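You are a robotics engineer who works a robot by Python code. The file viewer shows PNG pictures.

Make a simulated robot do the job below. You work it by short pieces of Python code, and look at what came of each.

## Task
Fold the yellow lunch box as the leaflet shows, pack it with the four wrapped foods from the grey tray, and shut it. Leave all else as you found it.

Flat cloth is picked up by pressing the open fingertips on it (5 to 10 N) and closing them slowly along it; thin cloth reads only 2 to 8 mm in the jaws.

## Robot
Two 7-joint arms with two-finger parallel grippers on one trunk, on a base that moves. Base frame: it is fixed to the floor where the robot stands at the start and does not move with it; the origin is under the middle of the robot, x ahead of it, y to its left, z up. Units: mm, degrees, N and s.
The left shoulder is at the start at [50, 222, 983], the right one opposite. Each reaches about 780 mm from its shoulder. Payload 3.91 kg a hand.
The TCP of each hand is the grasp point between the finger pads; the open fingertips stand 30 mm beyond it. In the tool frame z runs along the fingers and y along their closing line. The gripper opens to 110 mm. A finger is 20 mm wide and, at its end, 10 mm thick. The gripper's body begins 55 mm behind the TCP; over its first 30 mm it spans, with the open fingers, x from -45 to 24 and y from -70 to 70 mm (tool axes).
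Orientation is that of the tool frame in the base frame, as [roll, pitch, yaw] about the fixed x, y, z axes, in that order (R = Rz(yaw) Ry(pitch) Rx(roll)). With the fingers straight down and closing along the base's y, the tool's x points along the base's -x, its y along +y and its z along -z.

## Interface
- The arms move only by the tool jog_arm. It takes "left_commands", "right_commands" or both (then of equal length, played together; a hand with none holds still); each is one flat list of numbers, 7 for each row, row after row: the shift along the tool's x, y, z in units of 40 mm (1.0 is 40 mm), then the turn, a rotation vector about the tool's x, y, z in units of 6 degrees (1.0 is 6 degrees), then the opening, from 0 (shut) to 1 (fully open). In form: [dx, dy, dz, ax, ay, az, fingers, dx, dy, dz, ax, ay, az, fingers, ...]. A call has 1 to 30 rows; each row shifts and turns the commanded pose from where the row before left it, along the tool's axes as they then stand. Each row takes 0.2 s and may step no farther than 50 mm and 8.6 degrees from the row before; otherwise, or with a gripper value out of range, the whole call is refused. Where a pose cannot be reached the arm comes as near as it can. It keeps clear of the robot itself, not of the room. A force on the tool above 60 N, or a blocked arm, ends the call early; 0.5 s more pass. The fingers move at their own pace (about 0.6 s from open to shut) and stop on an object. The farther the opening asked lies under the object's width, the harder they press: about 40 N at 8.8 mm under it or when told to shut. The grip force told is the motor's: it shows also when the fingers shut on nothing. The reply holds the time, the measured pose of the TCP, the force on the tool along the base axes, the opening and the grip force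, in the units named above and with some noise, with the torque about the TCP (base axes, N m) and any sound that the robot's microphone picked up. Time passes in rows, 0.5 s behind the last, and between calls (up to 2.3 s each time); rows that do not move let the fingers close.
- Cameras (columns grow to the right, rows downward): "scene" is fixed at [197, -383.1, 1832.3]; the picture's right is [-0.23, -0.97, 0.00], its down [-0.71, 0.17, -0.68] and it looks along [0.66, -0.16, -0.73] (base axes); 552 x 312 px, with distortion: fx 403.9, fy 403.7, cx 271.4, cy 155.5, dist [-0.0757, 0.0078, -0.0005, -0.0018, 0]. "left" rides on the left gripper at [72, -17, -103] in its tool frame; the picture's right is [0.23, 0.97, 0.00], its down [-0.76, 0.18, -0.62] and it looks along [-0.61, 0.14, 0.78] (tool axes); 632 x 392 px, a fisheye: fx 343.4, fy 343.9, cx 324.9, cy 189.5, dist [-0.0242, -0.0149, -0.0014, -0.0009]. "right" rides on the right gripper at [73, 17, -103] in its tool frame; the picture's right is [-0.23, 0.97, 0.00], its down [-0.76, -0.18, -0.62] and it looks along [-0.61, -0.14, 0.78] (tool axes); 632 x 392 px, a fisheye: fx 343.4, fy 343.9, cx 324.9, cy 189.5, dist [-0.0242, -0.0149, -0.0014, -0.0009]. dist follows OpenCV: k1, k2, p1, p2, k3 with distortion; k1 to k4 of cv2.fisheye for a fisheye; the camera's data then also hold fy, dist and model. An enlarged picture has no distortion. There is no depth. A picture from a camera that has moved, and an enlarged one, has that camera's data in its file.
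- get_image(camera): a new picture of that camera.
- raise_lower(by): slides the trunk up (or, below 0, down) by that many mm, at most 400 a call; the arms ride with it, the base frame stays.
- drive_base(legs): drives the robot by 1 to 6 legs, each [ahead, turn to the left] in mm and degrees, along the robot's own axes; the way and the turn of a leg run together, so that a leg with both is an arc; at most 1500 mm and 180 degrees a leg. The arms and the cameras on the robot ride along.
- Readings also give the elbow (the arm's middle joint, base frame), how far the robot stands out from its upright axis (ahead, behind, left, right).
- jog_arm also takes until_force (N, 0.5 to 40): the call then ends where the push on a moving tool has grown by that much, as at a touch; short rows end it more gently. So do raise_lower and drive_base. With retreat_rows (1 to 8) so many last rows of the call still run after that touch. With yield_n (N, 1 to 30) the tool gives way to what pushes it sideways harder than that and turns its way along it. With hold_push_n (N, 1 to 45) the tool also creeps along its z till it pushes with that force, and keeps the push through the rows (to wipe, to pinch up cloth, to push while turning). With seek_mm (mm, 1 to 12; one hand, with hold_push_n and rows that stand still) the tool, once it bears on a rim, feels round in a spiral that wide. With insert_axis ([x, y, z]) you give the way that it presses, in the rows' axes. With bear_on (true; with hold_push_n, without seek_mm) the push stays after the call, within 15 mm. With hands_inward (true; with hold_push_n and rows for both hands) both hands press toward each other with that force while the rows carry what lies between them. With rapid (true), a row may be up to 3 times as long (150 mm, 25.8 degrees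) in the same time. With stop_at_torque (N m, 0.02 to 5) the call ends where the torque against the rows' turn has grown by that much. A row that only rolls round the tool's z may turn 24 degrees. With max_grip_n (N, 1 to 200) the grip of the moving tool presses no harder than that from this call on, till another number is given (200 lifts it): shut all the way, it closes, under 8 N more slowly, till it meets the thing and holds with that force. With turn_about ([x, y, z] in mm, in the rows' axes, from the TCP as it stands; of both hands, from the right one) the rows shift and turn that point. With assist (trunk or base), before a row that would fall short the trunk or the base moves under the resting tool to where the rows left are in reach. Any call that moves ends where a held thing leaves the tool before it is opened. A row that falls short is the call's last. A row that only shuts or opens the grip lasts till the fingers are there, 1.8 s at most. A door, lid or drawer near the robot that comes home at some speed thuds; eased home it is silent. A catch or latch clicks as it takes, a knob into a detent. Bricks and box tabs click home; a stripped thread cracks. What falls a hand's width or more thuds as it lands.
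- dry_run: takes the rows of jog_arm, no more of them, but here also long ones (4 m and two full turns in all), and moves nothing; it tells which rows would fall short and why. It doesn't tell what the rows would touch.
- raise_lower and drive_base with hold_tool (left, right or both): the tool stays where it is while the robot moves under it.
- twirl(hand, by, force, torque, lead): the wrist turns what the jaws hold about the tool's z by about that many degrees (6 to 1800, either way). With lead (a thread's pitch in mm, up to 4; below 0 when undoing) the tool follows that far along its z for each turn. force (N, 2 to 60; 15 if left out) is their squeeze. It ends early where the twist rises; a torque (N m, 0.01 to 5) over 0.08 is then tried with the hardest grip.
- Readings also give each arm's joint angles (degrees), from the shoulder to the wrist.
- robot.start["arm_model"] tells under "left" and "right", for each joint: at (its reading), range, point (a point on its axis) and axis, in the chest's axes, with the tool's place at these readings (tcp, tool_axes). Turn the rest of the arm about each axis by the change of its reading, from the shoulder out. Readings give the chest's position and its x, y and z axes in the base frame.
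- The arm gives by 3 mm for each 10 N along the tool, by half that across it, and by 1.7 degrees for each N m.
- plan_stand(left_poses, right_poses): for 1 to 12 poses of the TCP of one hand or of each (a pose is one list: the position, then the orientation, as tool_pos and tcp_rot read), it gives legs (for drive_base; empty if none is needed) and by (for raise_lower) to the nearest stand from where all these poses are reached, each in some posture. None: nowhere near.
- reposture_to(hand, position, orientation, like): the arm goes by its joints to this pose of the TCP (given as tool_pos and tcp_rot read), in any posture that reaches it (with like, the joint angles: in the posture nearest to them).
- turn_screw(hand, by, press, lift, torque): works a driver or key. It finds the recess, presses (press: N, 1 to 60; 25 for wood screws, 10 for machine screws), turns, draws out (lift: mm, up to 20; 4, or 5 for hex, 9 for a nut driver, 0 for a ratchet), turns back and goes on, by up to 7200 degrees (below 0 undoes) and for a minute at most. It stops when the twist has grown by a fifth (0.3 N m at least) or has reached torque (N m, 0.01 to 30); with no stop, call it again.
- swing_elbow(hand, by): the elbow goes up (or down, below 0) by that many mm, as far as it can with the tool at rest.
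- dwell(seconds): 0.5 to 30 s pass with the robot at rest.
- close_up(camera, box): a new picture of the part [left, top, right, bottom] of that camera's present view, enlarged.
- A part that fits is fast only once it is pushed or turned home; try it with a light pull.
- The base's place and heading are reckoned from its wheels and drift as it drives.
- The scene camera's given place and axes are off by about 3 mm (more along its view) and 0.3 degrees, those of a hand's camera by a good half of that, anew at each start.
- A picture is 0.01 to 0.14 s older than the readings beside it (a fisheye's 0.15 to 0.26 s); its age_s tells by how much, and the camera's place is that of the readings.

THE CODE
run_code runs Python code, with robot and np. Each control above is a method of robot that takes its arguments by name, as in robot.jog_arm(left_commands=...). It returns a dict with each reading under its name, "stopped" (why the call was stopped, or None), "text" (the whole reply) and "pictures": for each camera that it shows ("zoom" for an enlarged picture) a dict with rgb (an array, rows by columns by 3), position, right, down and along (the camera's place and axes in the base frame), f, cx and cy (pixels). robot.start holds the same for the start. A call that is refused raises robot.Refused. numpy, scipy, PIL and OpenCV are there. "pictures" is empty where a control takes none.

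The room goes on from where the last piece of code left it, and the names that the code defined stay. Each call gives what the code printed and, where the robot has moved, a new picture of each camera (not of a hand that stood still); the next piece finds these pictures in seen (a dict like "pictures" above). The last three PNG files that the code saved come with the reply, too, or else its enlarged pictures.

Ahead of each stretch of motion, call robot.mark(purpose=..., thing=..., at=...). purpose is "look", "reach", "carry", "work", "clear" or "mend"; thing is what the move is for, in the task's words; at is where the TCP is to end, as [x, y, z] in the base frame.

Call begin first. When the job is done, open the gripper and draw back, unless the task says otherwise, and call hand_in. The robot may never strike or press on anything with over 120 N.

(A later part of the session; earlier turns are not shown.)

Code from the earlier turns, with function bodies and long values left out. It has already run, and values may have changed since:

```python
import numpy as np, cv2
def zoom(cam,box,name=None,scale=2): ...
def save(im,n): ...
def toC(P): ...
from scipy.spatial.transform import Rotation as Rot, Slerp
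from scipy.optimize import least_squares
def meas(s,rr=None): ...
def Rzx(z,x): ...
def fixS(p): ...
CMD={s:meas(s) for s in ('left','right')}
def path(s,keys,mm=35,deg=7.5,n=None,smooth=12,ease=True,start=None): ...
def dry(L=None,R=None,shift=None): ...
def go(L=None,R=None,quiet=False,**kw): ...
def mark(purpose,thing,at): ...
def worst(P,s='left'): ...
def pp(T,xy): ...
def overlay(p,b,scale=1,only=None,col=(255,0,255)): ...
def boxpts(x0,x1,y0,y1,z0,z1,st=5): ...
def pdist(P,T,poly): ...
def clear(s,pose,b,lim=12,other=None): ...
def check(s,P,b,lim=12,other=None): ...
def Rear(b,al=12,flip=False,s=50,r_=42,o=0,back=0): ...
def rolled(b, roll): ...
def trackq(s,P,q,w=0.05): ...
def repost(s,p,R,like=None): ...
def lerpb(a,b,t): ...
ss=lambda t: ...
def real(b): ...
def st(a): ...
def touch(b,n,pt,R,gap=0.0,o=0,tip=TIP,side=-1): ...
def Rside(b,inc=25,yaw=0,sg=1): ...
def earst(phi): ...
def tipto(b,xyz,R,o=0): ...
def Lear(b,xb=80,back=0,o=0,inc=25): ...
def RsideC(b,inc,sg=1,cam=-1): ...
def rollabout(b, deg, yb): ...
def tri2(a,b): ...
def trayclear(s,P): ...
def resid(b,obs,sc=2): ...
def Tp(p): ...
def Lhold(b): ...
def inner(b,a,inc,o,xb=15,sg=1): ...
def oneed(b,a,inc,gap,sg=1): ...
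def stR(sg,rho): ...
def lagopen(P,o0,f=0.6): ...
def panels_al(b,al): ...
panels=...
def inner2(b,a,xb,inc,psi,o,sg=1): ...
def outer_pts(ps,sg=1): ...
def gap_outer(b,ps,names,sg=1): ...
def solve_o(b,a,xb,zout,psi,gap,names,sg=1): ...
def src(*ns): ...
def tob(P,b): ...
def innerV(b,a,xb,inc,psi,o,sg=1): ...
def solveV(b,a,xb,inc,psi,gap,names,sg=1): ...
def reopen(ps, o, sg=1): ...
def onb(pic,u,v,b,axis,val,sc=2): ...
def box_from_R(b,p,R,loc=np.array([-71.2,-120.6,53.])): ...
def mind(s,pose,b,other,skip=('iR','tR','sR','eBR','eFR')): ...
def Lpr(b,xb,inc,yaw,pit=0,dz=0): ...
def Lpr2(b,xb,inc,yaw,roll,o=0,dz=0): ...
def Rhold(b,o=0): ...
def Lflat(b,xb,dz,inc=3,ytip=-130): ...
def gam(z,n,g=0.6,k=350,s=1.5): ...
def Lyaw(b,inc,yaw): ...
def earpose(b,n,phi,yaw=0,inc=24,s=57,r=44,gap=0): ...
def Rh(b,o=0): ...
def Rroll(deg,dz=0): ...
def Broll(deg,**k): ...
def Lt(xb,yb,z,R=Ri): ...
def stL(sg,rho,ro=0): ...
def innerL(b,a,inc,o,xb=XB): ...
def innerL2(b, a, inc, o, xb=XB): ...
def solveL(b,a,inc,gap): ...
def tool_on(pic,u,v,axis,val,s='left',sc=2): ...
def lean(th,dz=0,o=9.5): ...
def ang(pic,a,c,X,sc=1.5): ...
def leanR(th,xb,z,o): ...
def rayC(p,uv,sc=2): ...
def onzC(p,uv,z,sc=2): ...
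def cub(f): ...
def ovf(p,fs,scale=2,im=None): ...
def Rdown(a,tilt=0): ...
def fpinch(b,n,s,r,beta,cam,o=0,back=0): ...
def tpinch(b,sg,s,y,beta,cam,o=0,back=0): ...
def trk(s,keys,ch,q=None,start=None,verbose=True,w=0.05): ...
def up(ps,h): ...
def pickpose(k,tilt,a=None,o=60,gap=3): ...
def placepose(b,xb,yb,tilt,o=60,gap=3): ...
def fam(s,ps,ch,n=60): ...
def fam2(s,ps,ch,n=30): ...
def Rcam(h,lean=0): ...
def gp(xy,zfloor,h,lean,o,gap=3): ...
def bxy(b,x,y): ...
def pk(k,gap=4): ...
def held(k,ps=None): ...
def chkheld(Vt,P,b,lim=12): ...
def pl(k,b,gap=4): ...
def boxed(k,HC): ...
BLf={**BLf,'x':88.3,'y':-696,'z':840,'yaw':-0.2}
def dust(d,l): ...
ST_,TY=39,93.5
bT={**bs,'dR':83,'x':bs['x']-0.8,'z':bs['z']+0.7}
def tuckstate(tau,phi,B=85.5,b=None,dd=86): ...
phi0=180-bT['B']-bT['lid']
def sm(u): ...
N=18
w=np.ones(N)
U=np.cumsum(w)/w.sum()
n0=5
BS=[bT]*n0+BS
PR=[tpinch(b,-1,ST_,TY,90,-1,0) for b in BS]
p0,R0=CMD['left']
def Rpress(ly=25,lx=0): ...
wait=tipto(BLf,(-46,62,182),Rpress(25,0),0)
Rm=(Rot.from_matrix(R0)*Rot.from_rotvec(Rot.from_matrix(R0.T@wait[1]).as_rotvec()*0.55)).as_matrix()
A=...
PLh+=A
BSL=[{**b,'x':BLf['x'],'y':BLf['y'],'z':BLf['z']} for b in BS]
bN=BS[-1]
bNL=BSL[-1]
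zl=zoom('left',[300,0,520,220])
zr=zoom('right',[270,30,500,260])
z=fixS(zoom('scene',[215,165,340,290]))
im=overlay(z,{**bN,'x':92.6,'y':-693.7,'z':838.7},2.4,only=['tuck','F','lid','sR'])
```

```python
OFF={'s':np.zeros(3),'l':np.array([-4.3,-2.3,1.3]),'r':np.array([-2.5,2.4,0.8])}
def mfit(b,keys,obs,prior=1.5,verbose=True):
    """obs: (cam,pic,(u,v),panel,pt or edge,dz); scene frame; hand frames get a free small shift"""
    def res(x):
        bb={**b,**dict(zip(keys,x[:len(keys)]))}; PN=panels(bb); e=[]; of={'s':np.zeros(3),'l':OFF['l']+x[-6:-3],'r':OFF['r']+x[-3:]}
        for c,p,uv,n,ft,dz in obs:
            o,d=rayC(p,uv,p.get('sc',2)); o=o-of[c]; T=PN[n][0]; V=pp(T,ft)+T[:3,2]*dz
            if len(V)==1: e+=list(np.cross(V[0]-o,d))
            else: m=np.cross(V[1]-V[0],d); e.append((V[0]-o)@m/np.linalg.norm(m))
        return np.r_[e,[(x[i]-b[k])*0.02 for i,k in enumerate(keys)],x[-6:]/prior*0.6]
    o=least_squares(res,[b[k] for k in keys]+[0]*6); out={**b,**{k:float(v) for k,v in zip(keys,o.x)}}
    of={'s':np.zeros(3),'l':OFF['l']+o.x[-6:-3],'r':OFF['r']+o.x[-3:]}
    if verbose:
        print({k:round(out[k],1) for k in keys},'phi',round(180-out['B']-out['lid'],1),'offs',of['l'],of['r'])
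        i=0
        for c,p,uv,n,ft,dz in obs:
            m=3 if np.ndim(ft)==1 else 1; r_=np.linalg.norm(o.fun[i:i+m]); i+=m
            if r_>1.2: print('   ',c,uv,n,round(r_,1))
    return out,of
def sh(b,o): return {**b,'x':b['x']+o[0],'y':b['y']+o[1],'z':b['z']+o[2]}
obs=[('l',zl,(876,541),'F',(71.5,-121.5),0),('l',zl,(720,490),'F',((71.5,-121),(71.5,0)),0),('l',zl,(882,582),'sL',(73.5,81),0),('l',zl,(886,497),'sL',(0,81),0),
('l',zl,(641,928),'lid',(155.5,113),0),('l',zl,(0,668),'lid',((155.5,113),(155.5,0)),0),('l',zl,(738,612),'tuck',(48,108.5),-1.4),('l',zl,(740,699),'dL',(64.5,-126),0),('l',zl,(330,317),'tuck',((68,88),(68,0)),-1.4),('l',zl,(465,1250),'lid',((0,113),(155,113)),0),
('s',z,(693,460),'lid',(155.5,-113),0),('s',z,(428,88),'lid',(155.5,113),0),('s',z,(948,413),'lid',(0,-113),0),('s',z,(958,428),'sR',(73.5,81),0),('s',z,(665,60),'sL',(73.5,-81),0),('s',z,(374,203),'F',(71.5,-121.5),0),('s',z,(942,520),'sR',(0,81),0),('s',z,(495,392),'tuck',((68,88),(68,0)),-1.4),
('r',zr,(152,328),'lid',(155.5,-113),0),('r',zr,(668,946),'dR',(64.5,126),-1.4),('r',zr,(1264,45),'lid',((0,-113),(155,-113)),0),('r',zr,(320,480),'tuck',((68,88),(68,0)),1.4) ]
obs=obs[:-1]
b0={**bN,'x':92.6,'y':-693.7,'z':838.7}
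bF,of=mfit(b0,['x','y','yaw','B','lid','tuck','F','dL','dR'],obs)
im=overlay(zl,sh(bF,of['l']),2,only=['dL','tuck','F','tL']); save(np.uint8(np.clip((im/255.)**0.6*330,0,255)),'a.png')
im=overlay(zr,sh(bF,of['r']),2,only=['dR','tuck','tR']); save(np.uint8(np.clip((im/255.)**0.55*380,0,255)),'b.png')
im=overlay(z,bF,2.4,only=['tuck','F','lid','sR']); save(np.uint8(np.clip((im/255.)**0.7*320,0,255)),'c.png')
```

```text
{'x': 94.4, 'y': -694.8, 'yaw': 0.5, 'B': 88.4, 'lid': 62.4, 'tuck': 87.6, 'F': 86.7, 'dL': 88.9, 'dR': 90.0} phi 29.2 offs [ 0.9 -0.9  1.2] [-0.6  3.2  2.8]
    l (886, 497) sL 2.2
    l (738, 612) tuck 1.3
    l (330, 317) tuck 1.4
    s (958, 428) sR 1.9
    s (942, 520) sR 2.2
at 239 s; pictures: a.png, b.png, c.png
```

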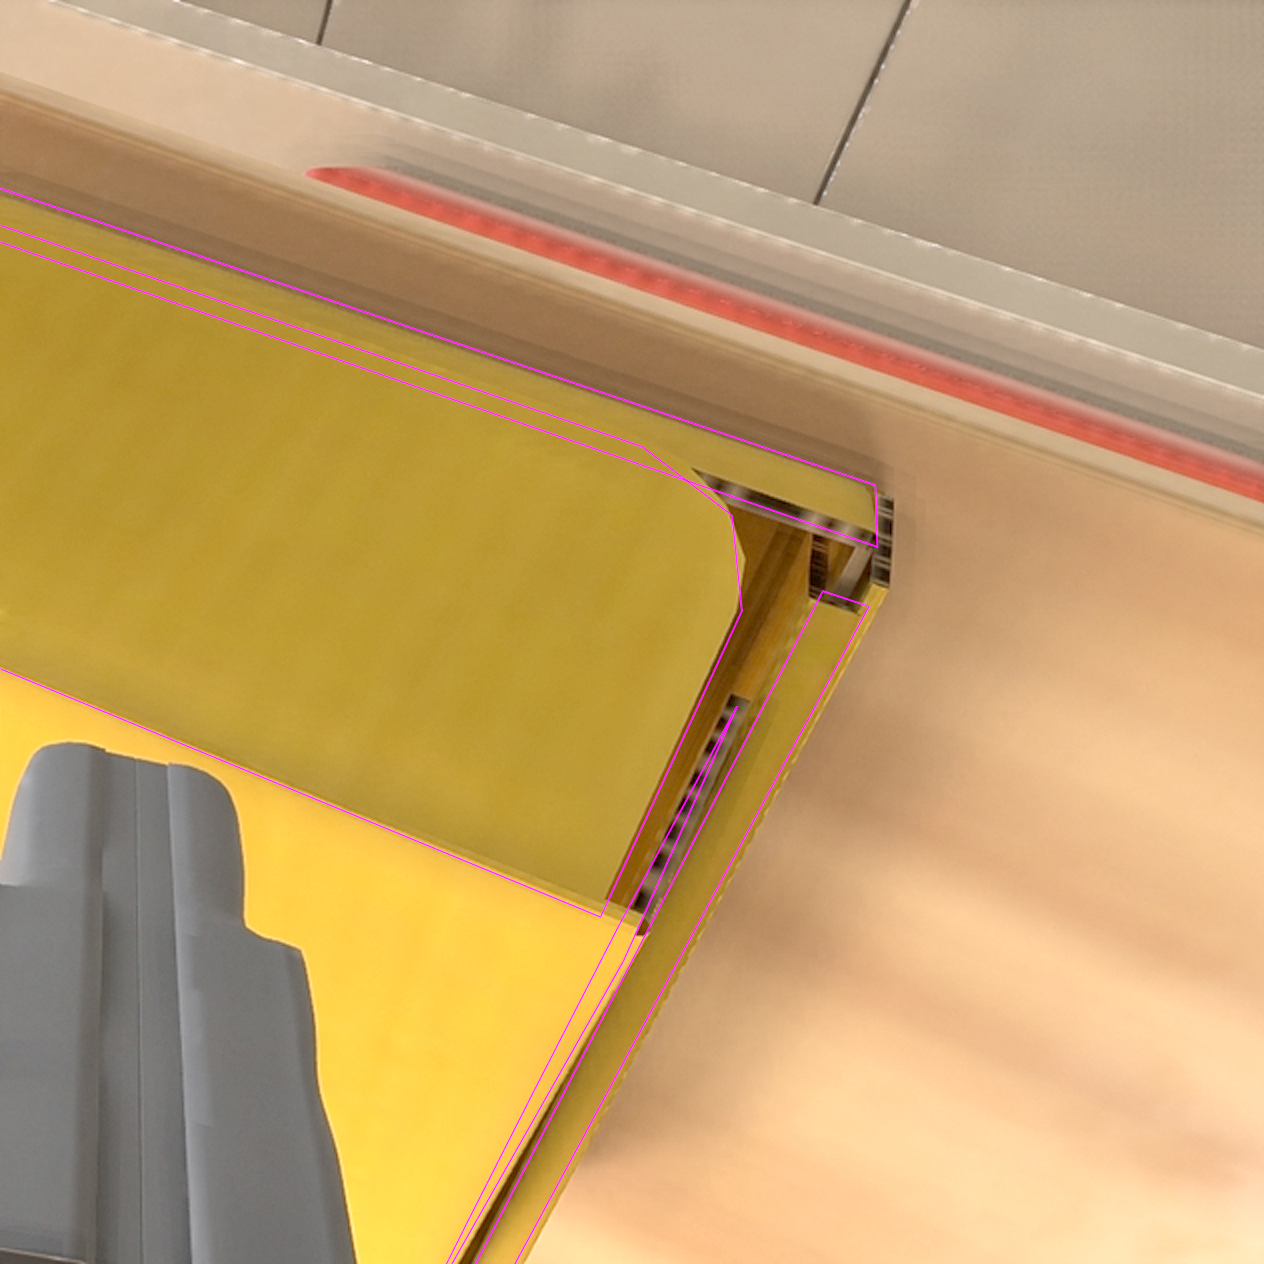

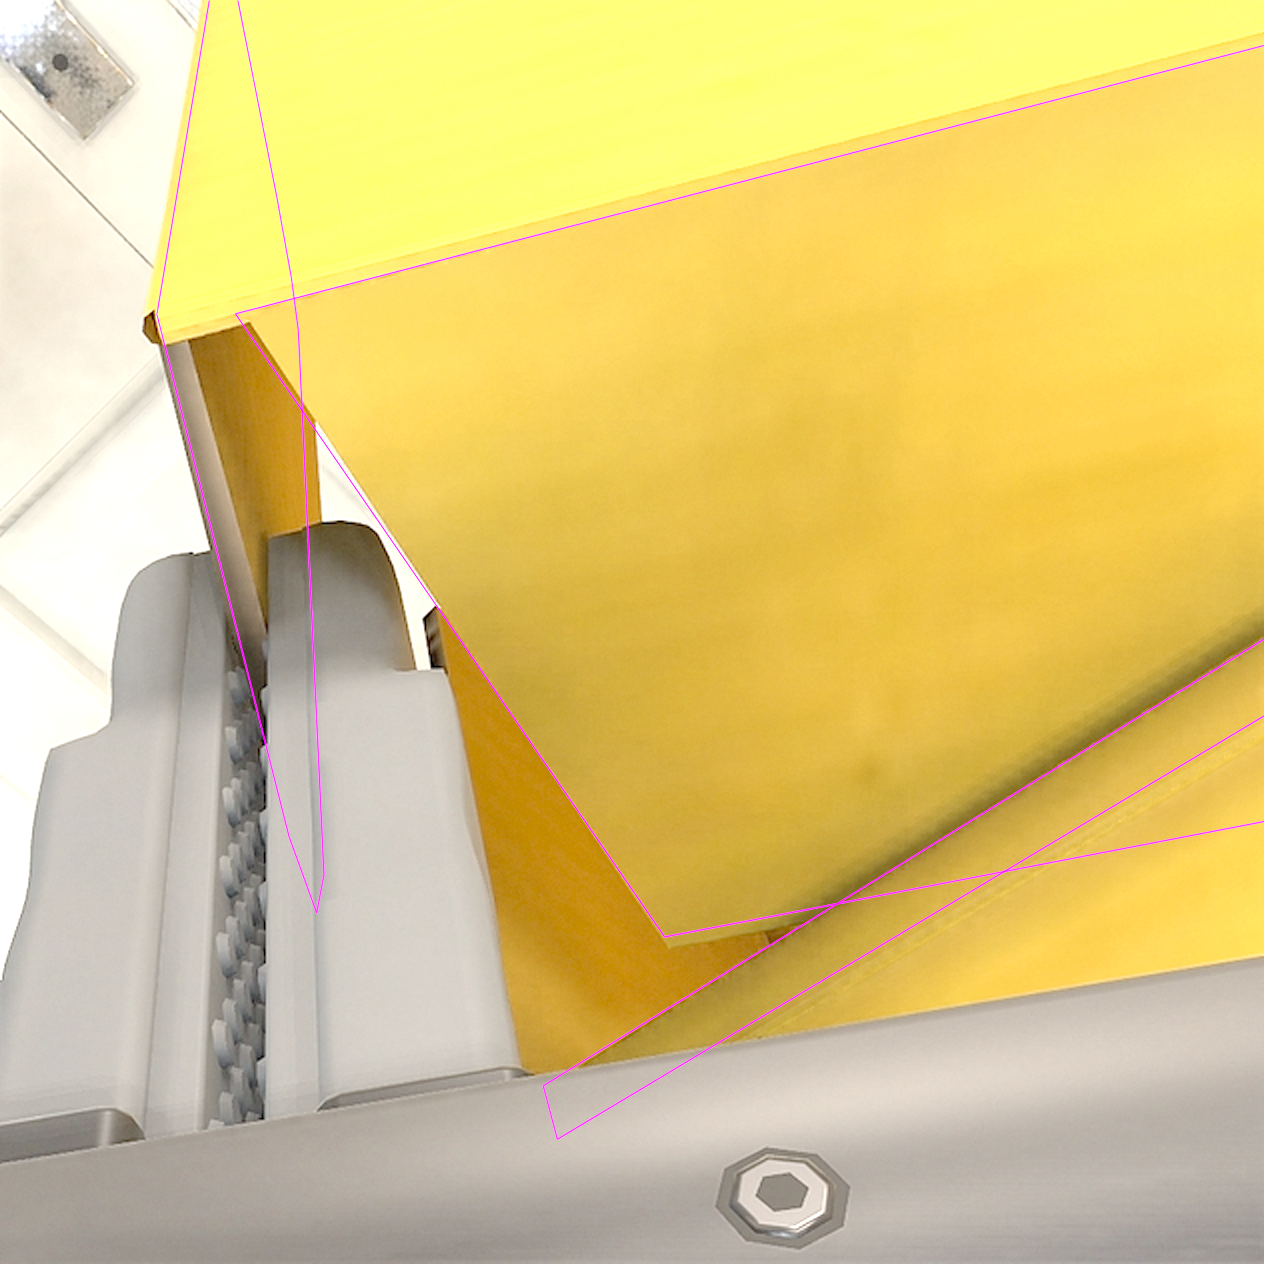

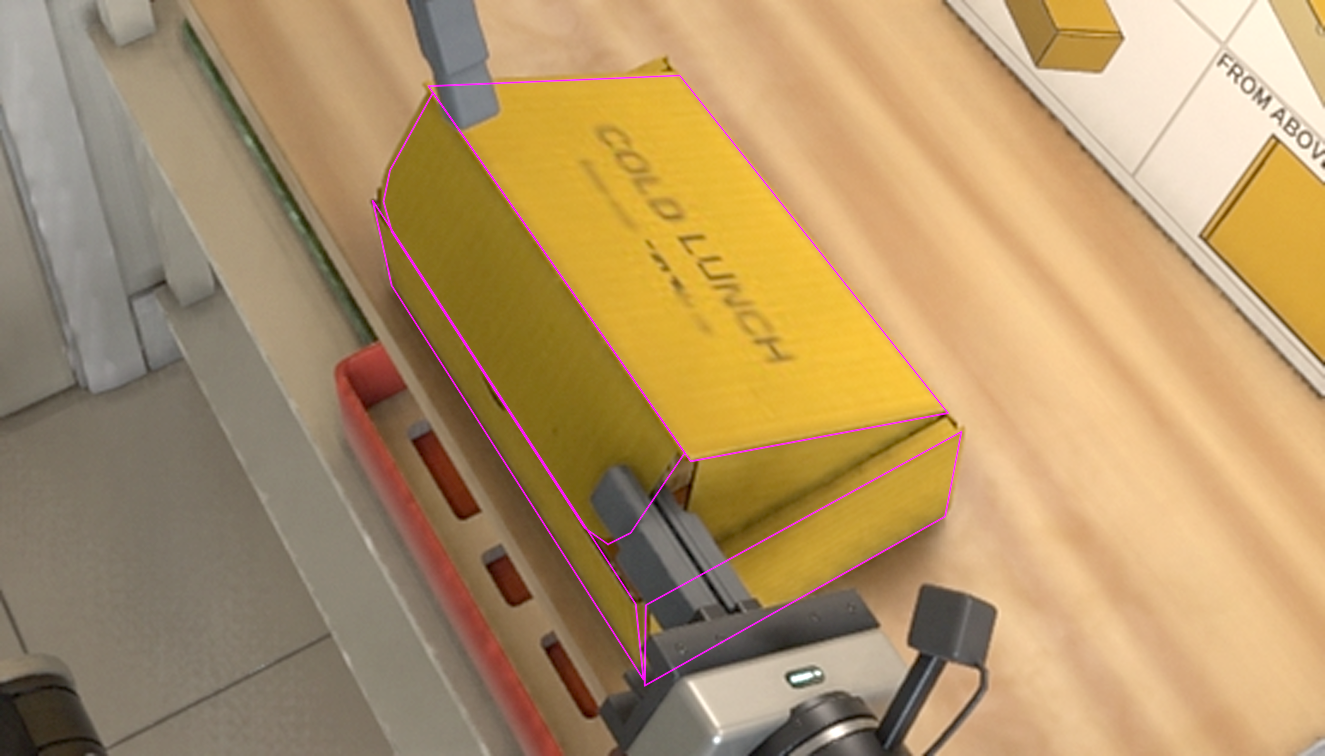

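```python
def H4(p,R): T=np.eye(4); T[:3,:3]=R; T[:3,3]=p; return T
def relhand(b): return np.linalg.inv(panels(b)['tuck'][0])@H4(*meas('right'))
def handat(b,rel): T=panels(b)['tuck'][0]@rel; return T[:3,3],T[:3,:3]
def cmdat(b,rel):
    D=H4(*handat(b,rel))@np.linalg.inv(H4(*meas('right'))); T=D@H4(*CMD['right']); return T[:3,3],T[:3,:3],0
bFr=sh(bF,of['r']); rel=relhand(bFr); print(np.round(rel,3)); print('tip centre in tuck',rel@[0,0,30,1])
def st(b,tau,phi,B): return {**b,'B':B,'lid':180-phi-B,'tuck':tau}
def report(b,rel):
    p,R=handat(b,rel); PN=panels(b); f=np.vstack([boxpts(-10,10,1.1,11.1,4,30,0.7),boxpts(-10,10,1.1,16,-30,4,1)]); V=f@R.T+p; V2=(f*[1,-1,1])@R.T+p
    tip=tob(pp(PN['tuck'][0],(68,0))[0]-1.4*PN['tuck'][0][:3,2],b)[0]; w=tob(pp(PN['F'][0],(71.5,0))[0]+1.4*PN['F'][0][:3,2],b)[0]
    print({k:round(b[k],1) for k in ('B','tuck')},'phi',round(180-b['B']-b['lid'],1),'tip',np.round(tip[[0,2]],1),'wall',np.round(w[[0,2]],1),'finger-dust',round(pdist(V,*PN['dR']).min(),1),'finger over roll',round(tob(np.vstack([V,V2]),b)[:,2][np.abs(tob(np.vstack([V,V2]),b)[:,1]+120.5)<5].min()-76,1))
for a in ((87.6,29.2,88.4),(93,26.5,85.3),(95,26.5,85.3),(97,26.5,85.3),(95,24.4,85.3),(95,21,85.3),(95,19.5,85.3),(92,19.5,85.3)): report(st(bFr,*a),rel)
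```

```text
[[  -1.    -0.    -0.    34.1]
 [  -0.    -0.     1.  -123.2]
 [  -0.     1.     0.    -0.2]
 [   0.     0.     0.     1. ]]
tip centre in tuck [ 33.9 -93.2   0.    1. ]
{'B': 88.4, 'tuck': 87.6} phi 29.2 tip [-90.5  91.2] wall [-82.8  71.5] finger-dust 4.8 finger over roll 26.6
{'B': 85.3, 'tuck': 93} phi 26.5 tip [-81.6  79.8] wall [-82.8  71.5] finger-dust 2.3 finger over roll 19.1
{'B': 85.3, 'tuck': 95} phi 26.5 tip [-79.4  78.9] wall [-82.8  71.5] finger-dust 1.4 finger over roll 19.0
{'B': 85.3, 'tuck': 97} phi 26.5 tip [-77.2  78. ] wall [-82.8  71.5] finger-dust 0.5 finger over roll 19.0
{'B': 85.3, 'tuck': 95} phi 24.4 tip [-79.6  72.8] wall [-82.8  71.5] finger-dust 1.4 finger over roll 13.9
{'B': 85.3, 'tuck': 95} phi 21.0 tip [-79.3  63. ] wall [-82.8  71.5] finger-dust 1.4 finger over roll 5.5
{'B': 85.3, 'tuck': 95} phi 19.5 tip [-79.   58.7] wall [-82.8  71.5] finger-dust 1.4 finger over roll 1.7
{'B': 85.3, 'tuck': 92} phi 19.5 tip [-82.4  59.7] wall [-82.8  71.5] finger-dust 2.8 finger over roll 1.6
at 239 s; pictures: none, as the robot has not moved
```

```python
P=[cmdat(st(bFr,87.6+(94.8-87.6)*u,29.2+(26.6-29.2)*u,88.4+(85.3-88.4)*u),rel) for u in (0.25,0.6,0.9,1)]
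mark('work',"tuck the lid's front flap in behind the front wall",P[-1][0])
rr=go(R=P,max_grip_n=35)
bG=st(bF,94.8,26.6,85.3)
zl=zoom('left',[300,0,520,220]); im=overlay(zl,sh(bG,of['l']),2,only=['dL','tuck','F','tL']); save(np.uint8(np.clip((im/255.)**0.6*330,0,255)),'a.png')
zr=zoom('right',[270,30,500,260]); im=overlay(zr,sh(bG,of['r']),2,only=['dR','tuck','tR']); save(np.uint8(np.clip((im/255.)**0.55*330,0,255)),'b.png')
z=fixS(zoom('scene',[215,165,340,290])); z['sc']=2.4; gam(z,'c.png',0.7,320,2.4)
```

```text
t 239.9 stopped None
L p [  39.  -620.4 1049. ] err [-3.5  0.8 -0.2] [0.2 0.  0.2] F [ 0.6  0.2 -0.3] T [-0.01, 0.02, 0.03] open 0.0 0.7 
   q [125, 24, -108, 94, 134, -65, 59] elbow [-110. -294. 1227.]
R p [  26.5 -815.6  950.9] err [-1.7 -1.4 -0.7] [0.2 0.3 0.1] F [-1.6  0.3  1.2] T [0.23, 0.11, 0.15] open 1.8 40.0 
   q [47, 72, -61, 100, -9, 62, -81] elbow [ -236. -1123.  1008.]
  > right joints allow a turn about the tool's z of: [270.0, -130.0]
  > stops so far: 1, the hardest at 67 N
at 240 s; pictures: scene, right, a.png, b.png, c.png
```

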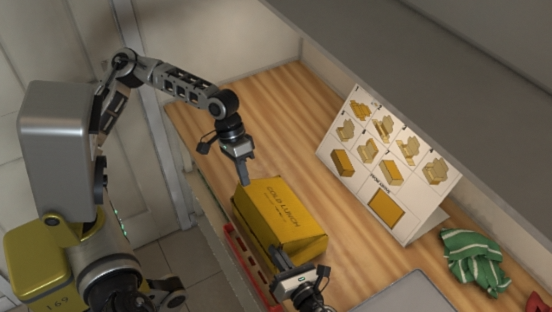

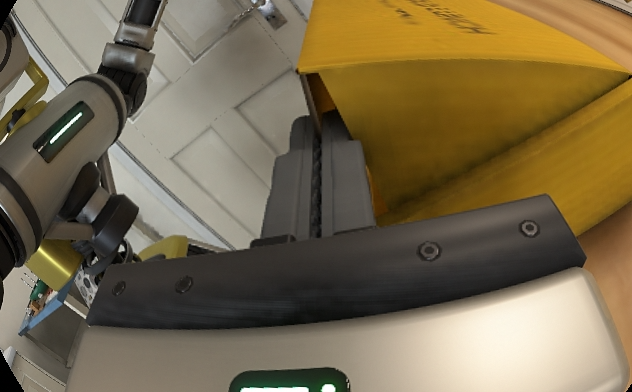

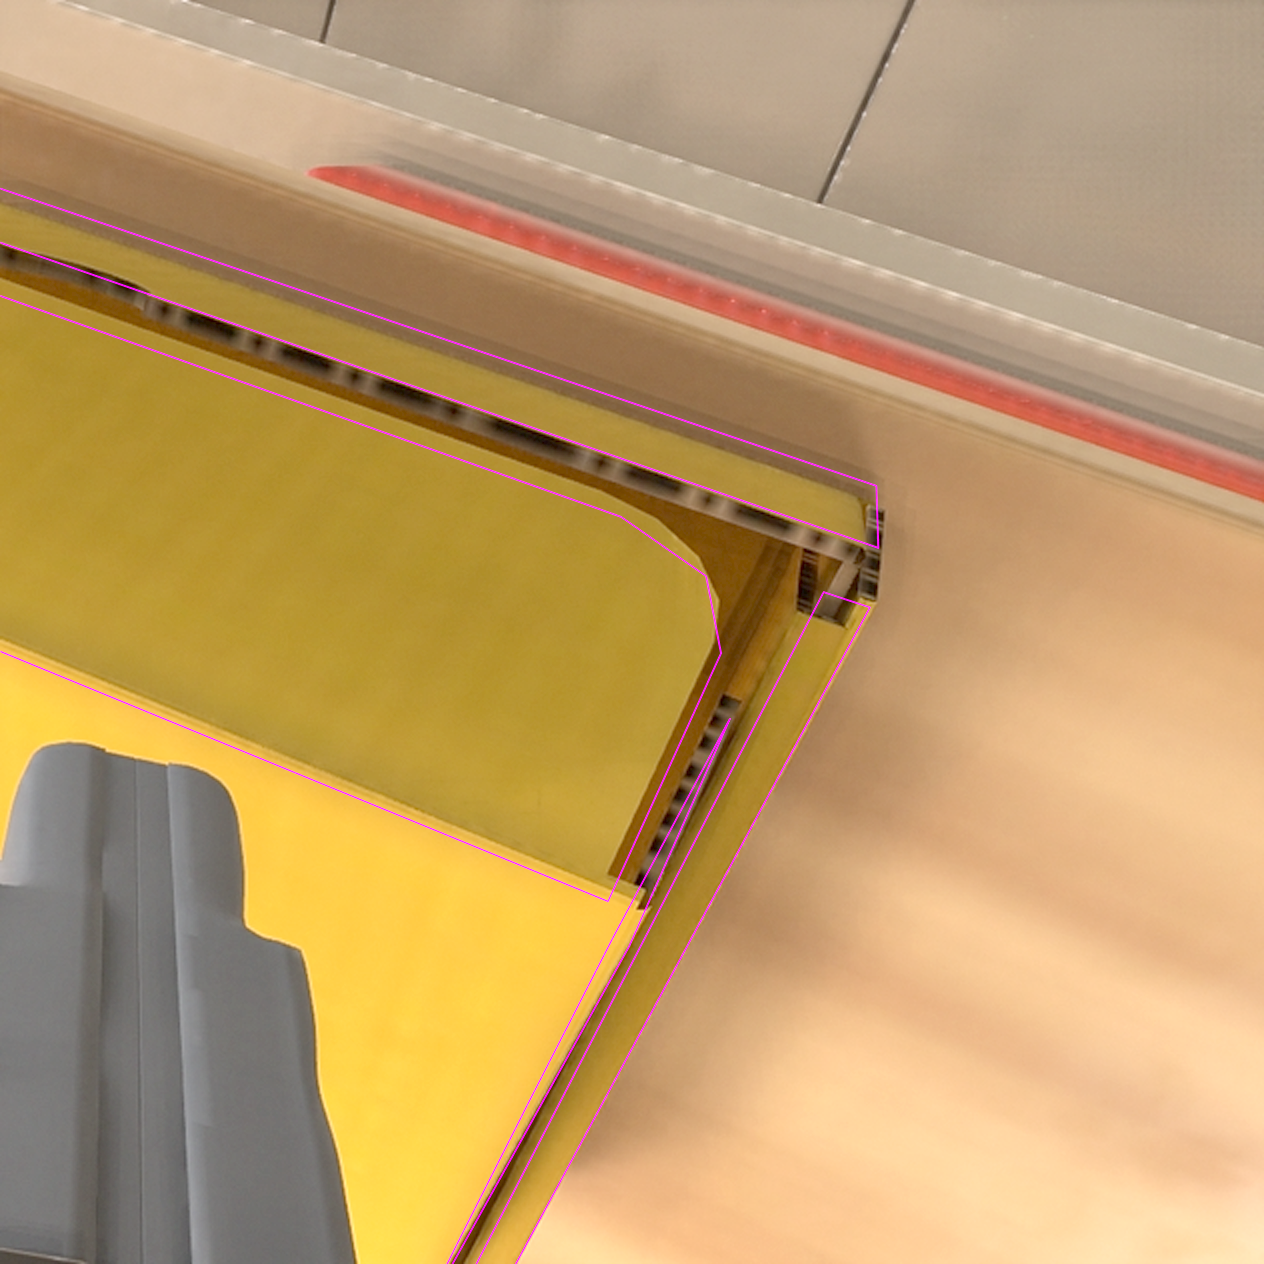

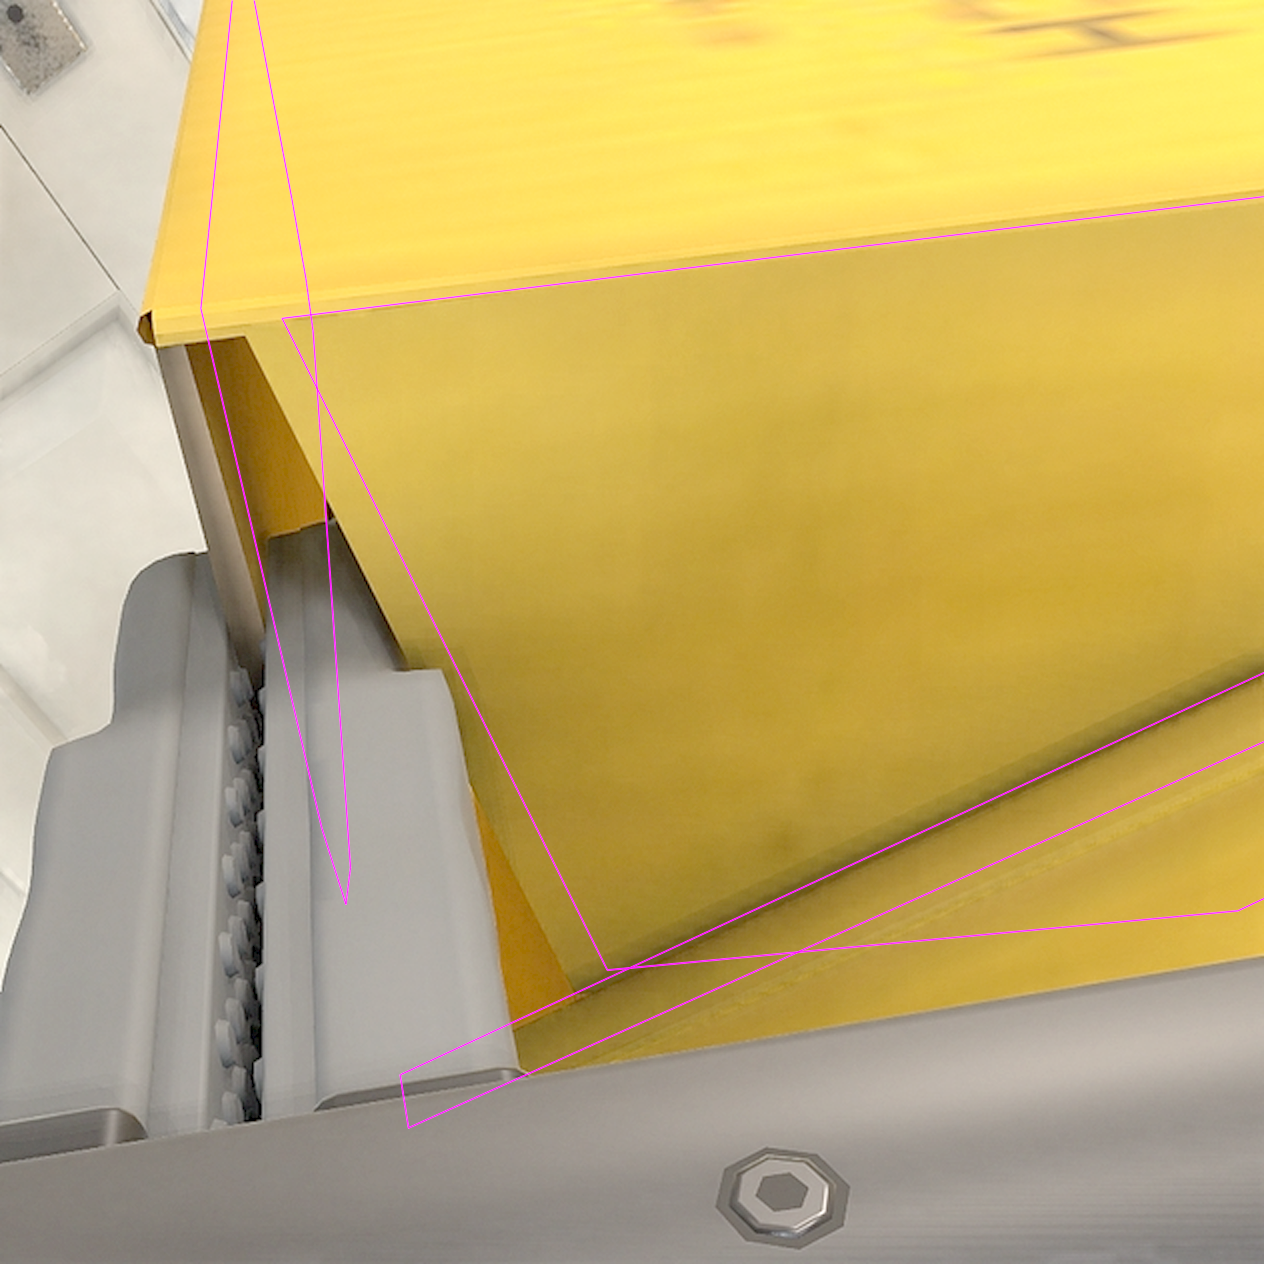

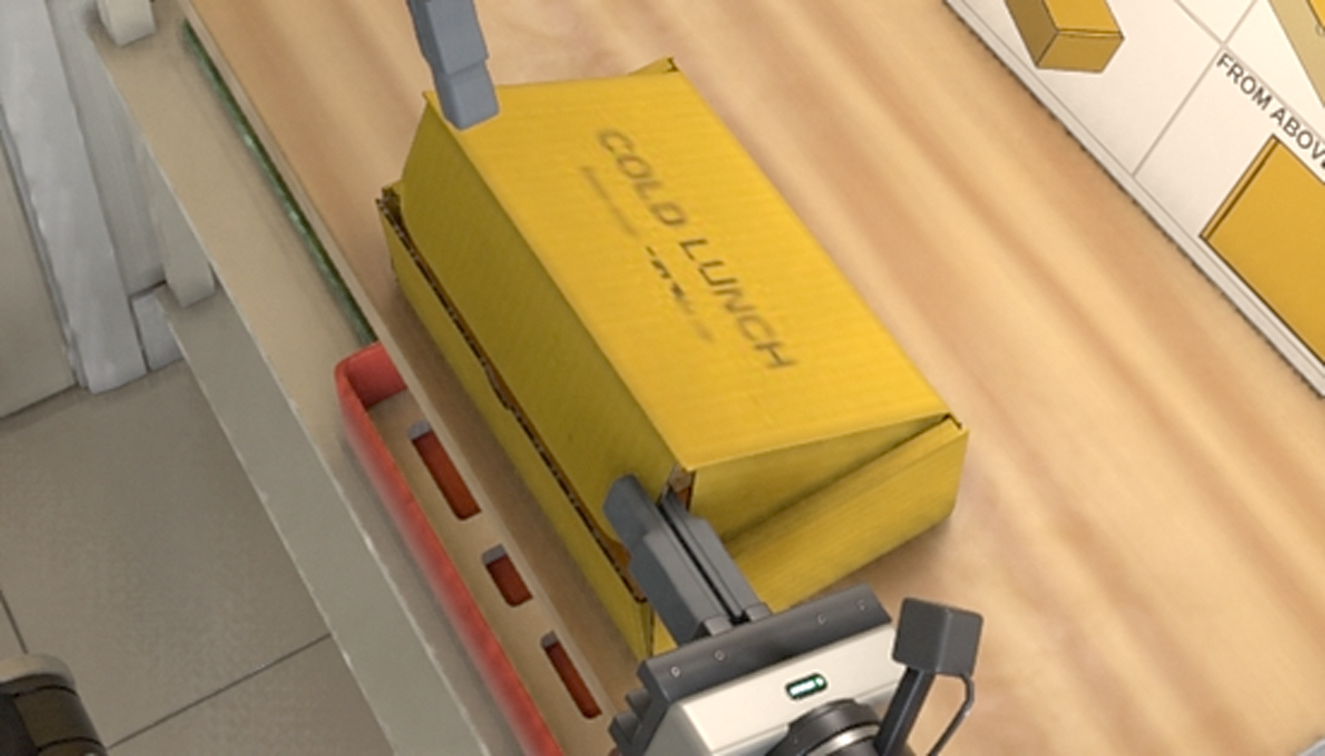

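```python
za=zoom('left',[370,15,470,115]); gam(za,'a.png',0.6,350,2)
zb=zoom('left',[190,0,330,60]); gam(zb,'b.png',0.6,350,2)
print(np.round(tob(toC(za['position']),sh(bF,of['l'])),1))
```

```text
[[-127.6  104.8  309.5]]
at 240 s; pictures: a.png, b.png
```

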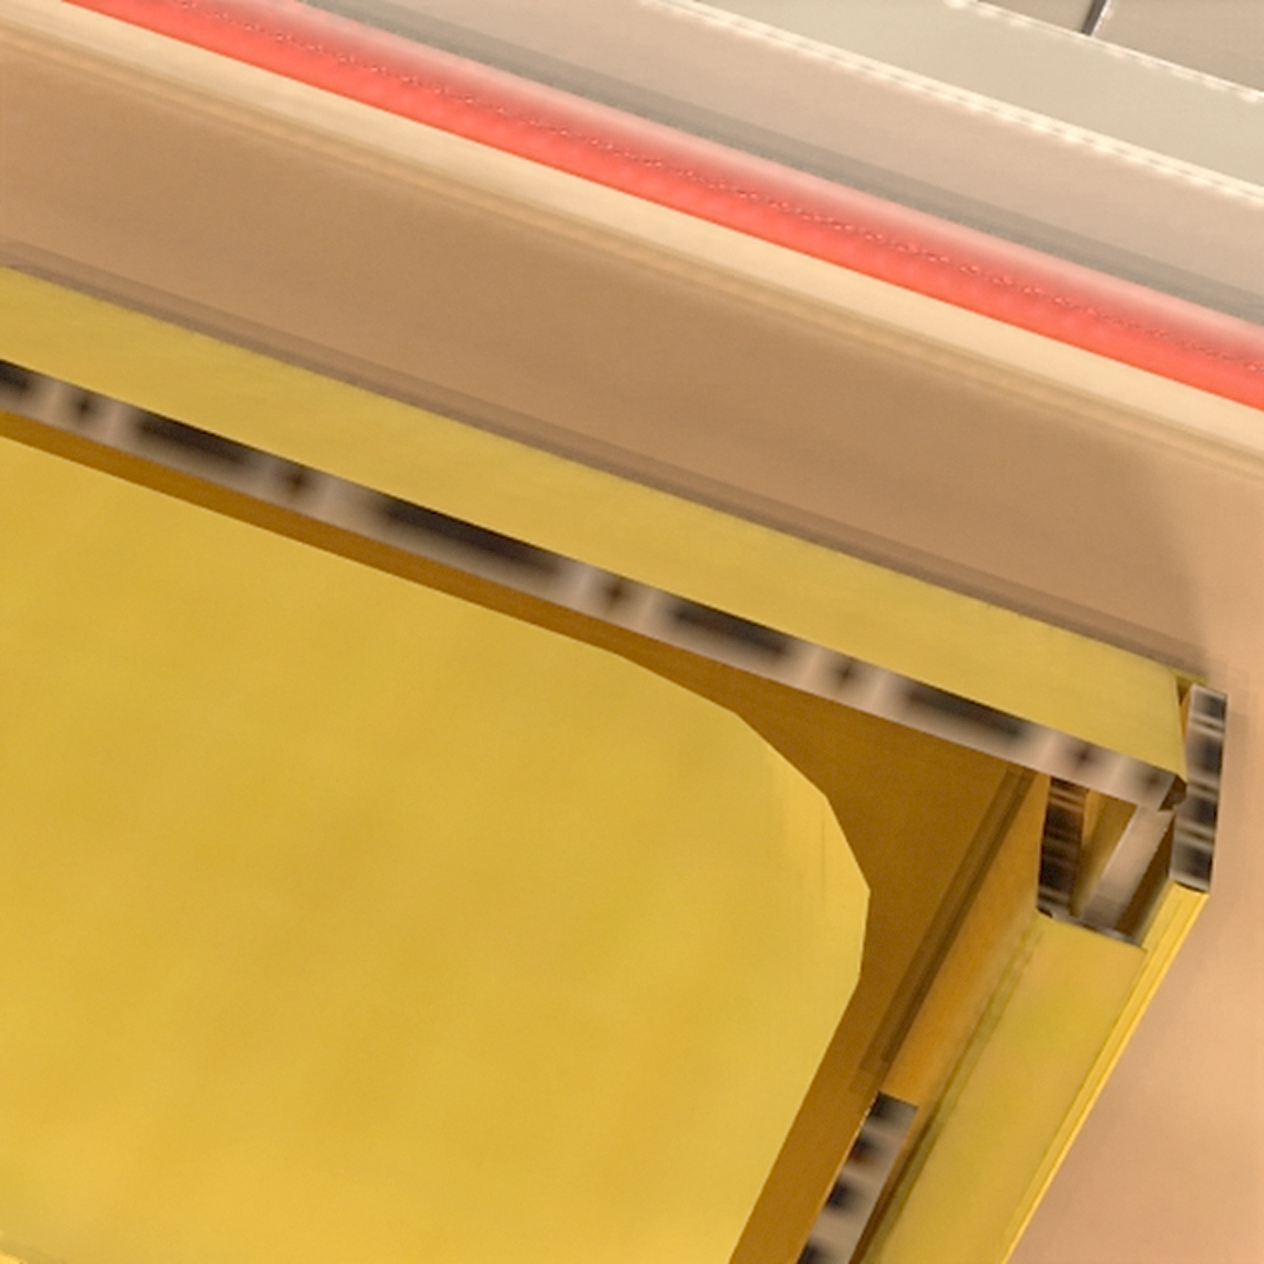

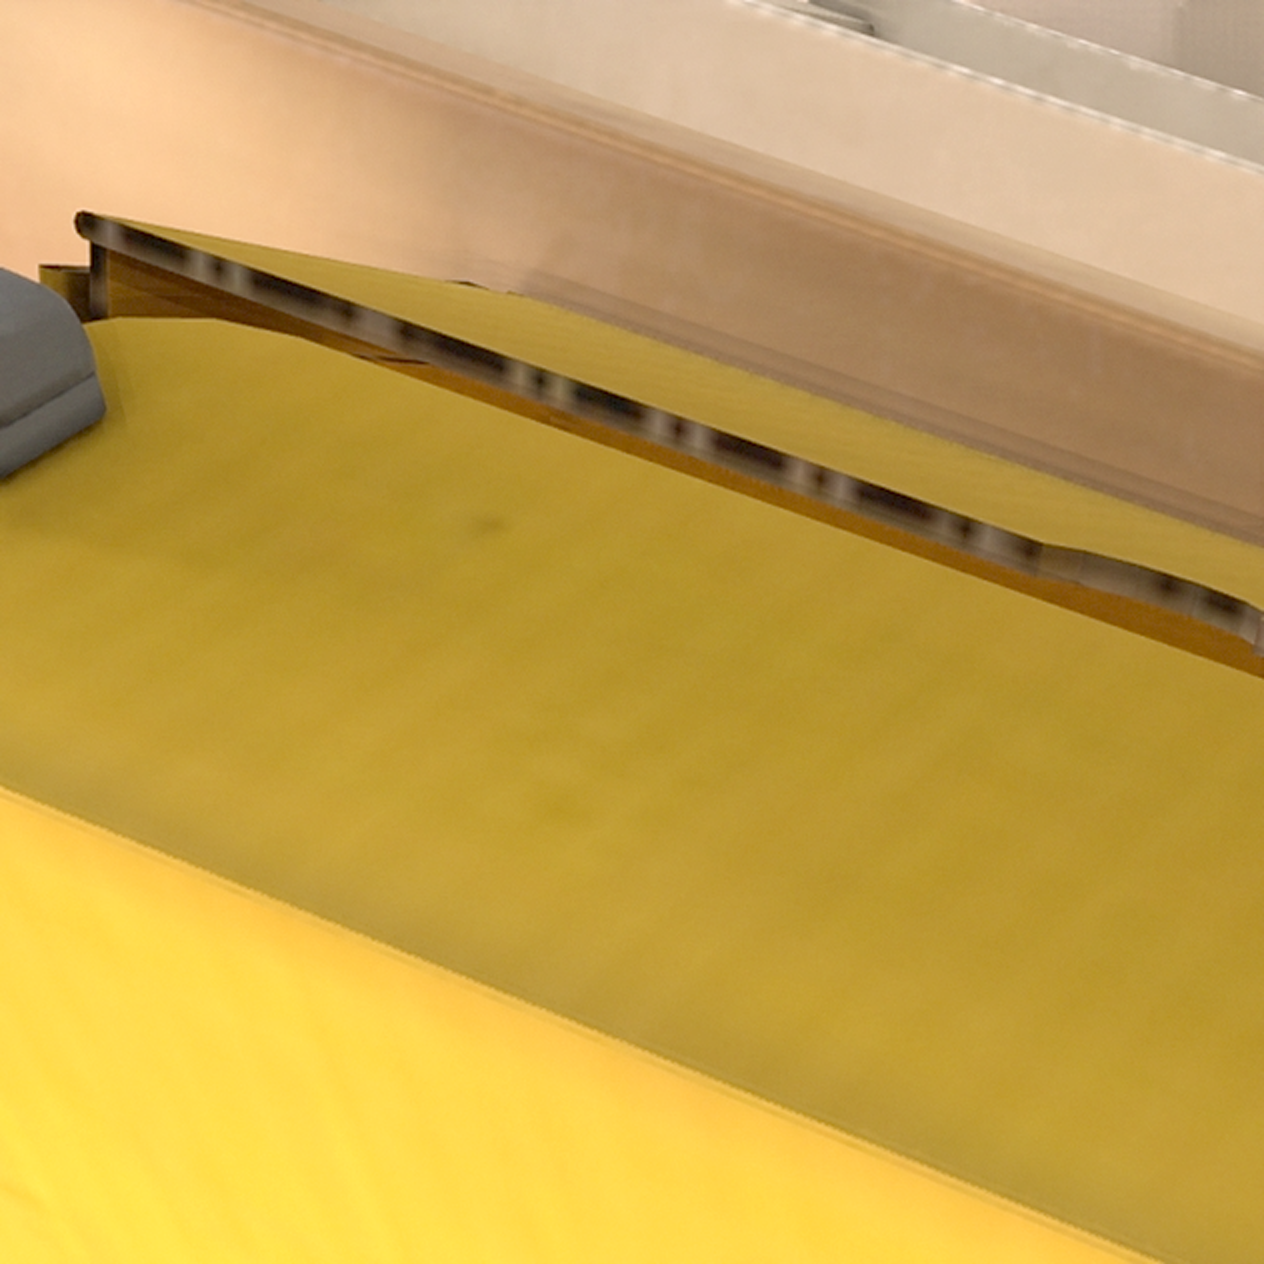

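```python
obs=[('l',za,(1172,796),'F',(71.5,-121.5),0),('l',za,(300,505),'F',((71.5,-121),(71.5,0)),1.4),('l',za,(1192,888),'sL',(73.5,81),0),('l',za,(1210,694),'sL',(0,81),0),
('l',za,(300,541),'tuck',((68,88),(68,0)),-1.4),('l',za,(612,653),'tuck',(68,88.5),-1.4),('l',za,(897,1101),'dL',(64.5,-126),0),
('l',zb,(800,497),'F',((71.5,-121),(71.5,0)),1.4),('l',zb,(800,517),'tuck',((68,88),(68,0)),-1.4),('l',zb,(85,224),'F',(71.5,121.5),0),
('l',zl,(644,901),'lid',(155.5,113),0),('l',zl,(0,645),'lid',((155.5,113),(155.5,0)),0),
('s',z,(692,471),'lid',(155.5,-113),0),('s',z,(427,96),'lid',(155.5,113),0),('s',z,(949,414),'lid',(0,-113),0),('s',z,(964,430),'sR',(73.5,81),0),('s',z,(671,60),'sL',(73.5,-81),0),('s',z,(378,203),'F',(71.5,-121.5),0),('s',z,(640,598),'F',(71.5,121.5),0),
('r',zr,(148,329),'lid',(155.5,-113),0),('r',zr,(1264,200),'lid',((0,-113),(155,-113)),0),('r',zr,(573,990),'dR',((0,149.5),(64.5,126)),-1.4)]
OFF0=dict(OFF); OFF.update(l=of['l'],r=of['r'])
bF,of=mfit(bG,['x','y','yaw','B','lid','tuck','F','dL'],obs)
bFr=sh(bF,of['r']); rel=relhand(bFr); print(np.round(rel,3))
phi=180-bF['B']-bF['lid']
for a in ((bF['tuck'],phi),(bF['tuck']+2.5,26),(bF['tuck']+2.5,24.5),(bF['tuck']+1,20.3),(bF['tuck']-1,19.8)): report(st(bFr,*a,bF['B']),rel)
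```

```text
{'x': 97.1, 'y': -695.5, 'yaw': 0.5, 'B': 89.9, 'lid': 62.9, 'tuck': 96.0, 'F': 86.0, 'dL': 88.5} phi 27.3 offs [ 1.  -1.7  1.5] [-1.   3.2  3.1]
    l (1210, 694) sL 1.7
    l (612, 653) tuck 2.4
    s (692, 471) lid 1.7
    s (964, 430) sR 1.4
    s (640, 598) F 2.8
[[  -1.    -0.    -0.    36.8]
 [  -0.    -0.     1.  -122.7]
 [  -0.     1.     0.     0.7]
 [   0.     0.     0.     1. ]]
{'B': 89.9, 'tuck': 96.0} phi 27.3 tip [-84.   80.8] wall [-83.6  71.4] finger-dust 0.7 finger over roll 18.1
{'B': 89.9, 'tuck': 98.5} phi 26.0 tip [-81.4  76.2] wall [-83.6  71.4] finger-dust 0.2 finger over roll 15.1
{'B': 89.9, 'tuck': 98.5} phi 24.5 tip [-81.4  72. ] wall [-83.6  71.4] finger-dust 0.2 finger over roll 11.5
{'B': 89.9, 'tuck': 97.0} phi 20.3 tip [-82.7  60.6] wall [-83.6  71.4] finger-dust 0.3 finger over roll 1.2
{'B': 89.9, 'tuck': 95.0} phi 19.8 tip [-84.8  59.8] wall [-83.6  71.4] finger-dust 1.2 finger over roll -0.2
at 240 s; pictures: none, as the robot has not moved
```

```python
P=[cmdat(st(bFr,bF['tuck']+2.7*u,phi+(26.0-phi)*u,bF['B']-0.6*u),rel) for u in (0.5,1)]
rr=go(R=P)
za=zoom('left',[370,15,470,115]); gam(za,'a.png',0.6,350,1.6)
zb=zoom('left',[190,0,330,60]); gam(zb,'b.png',0.6,350,1.6)
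zr=zoom('right',[280,50,400,170]); gam(zr,'c.png',0.55,330,1.6)
```

```text
t 240.7 stopped None
L p [  39.3 -620.6 1048.9] err [-3.3  0.6 -0.3] [0.2 0.  0.2] F [-0.   0.3 -0.6] T [-0.03, -0.03, 0.01] open 0.0 1.2 
   q [125, 24, -108, 94, 134, -65, 59] elbow [-110. -294. 1227.]
R p [  29.7 -814.2  947.2] err [-0.1  0.1 -0.7] [0.2 0.2 0.6] F [-1.7 -0.8  0.3] T [0.18, 0.15, 0.12] open 1.8 39.9 
   q [46, 71, -61, 99, -10, 63, -86] elbow [ -229. -1119.  1002.]
  > right joints allow a turn about the tool's z of: [270.0, -130.0]
  > stops so far: 1, the hardest at 67 N
at 241 s; pictures: scene, right, a.png, b.png, c.png
```

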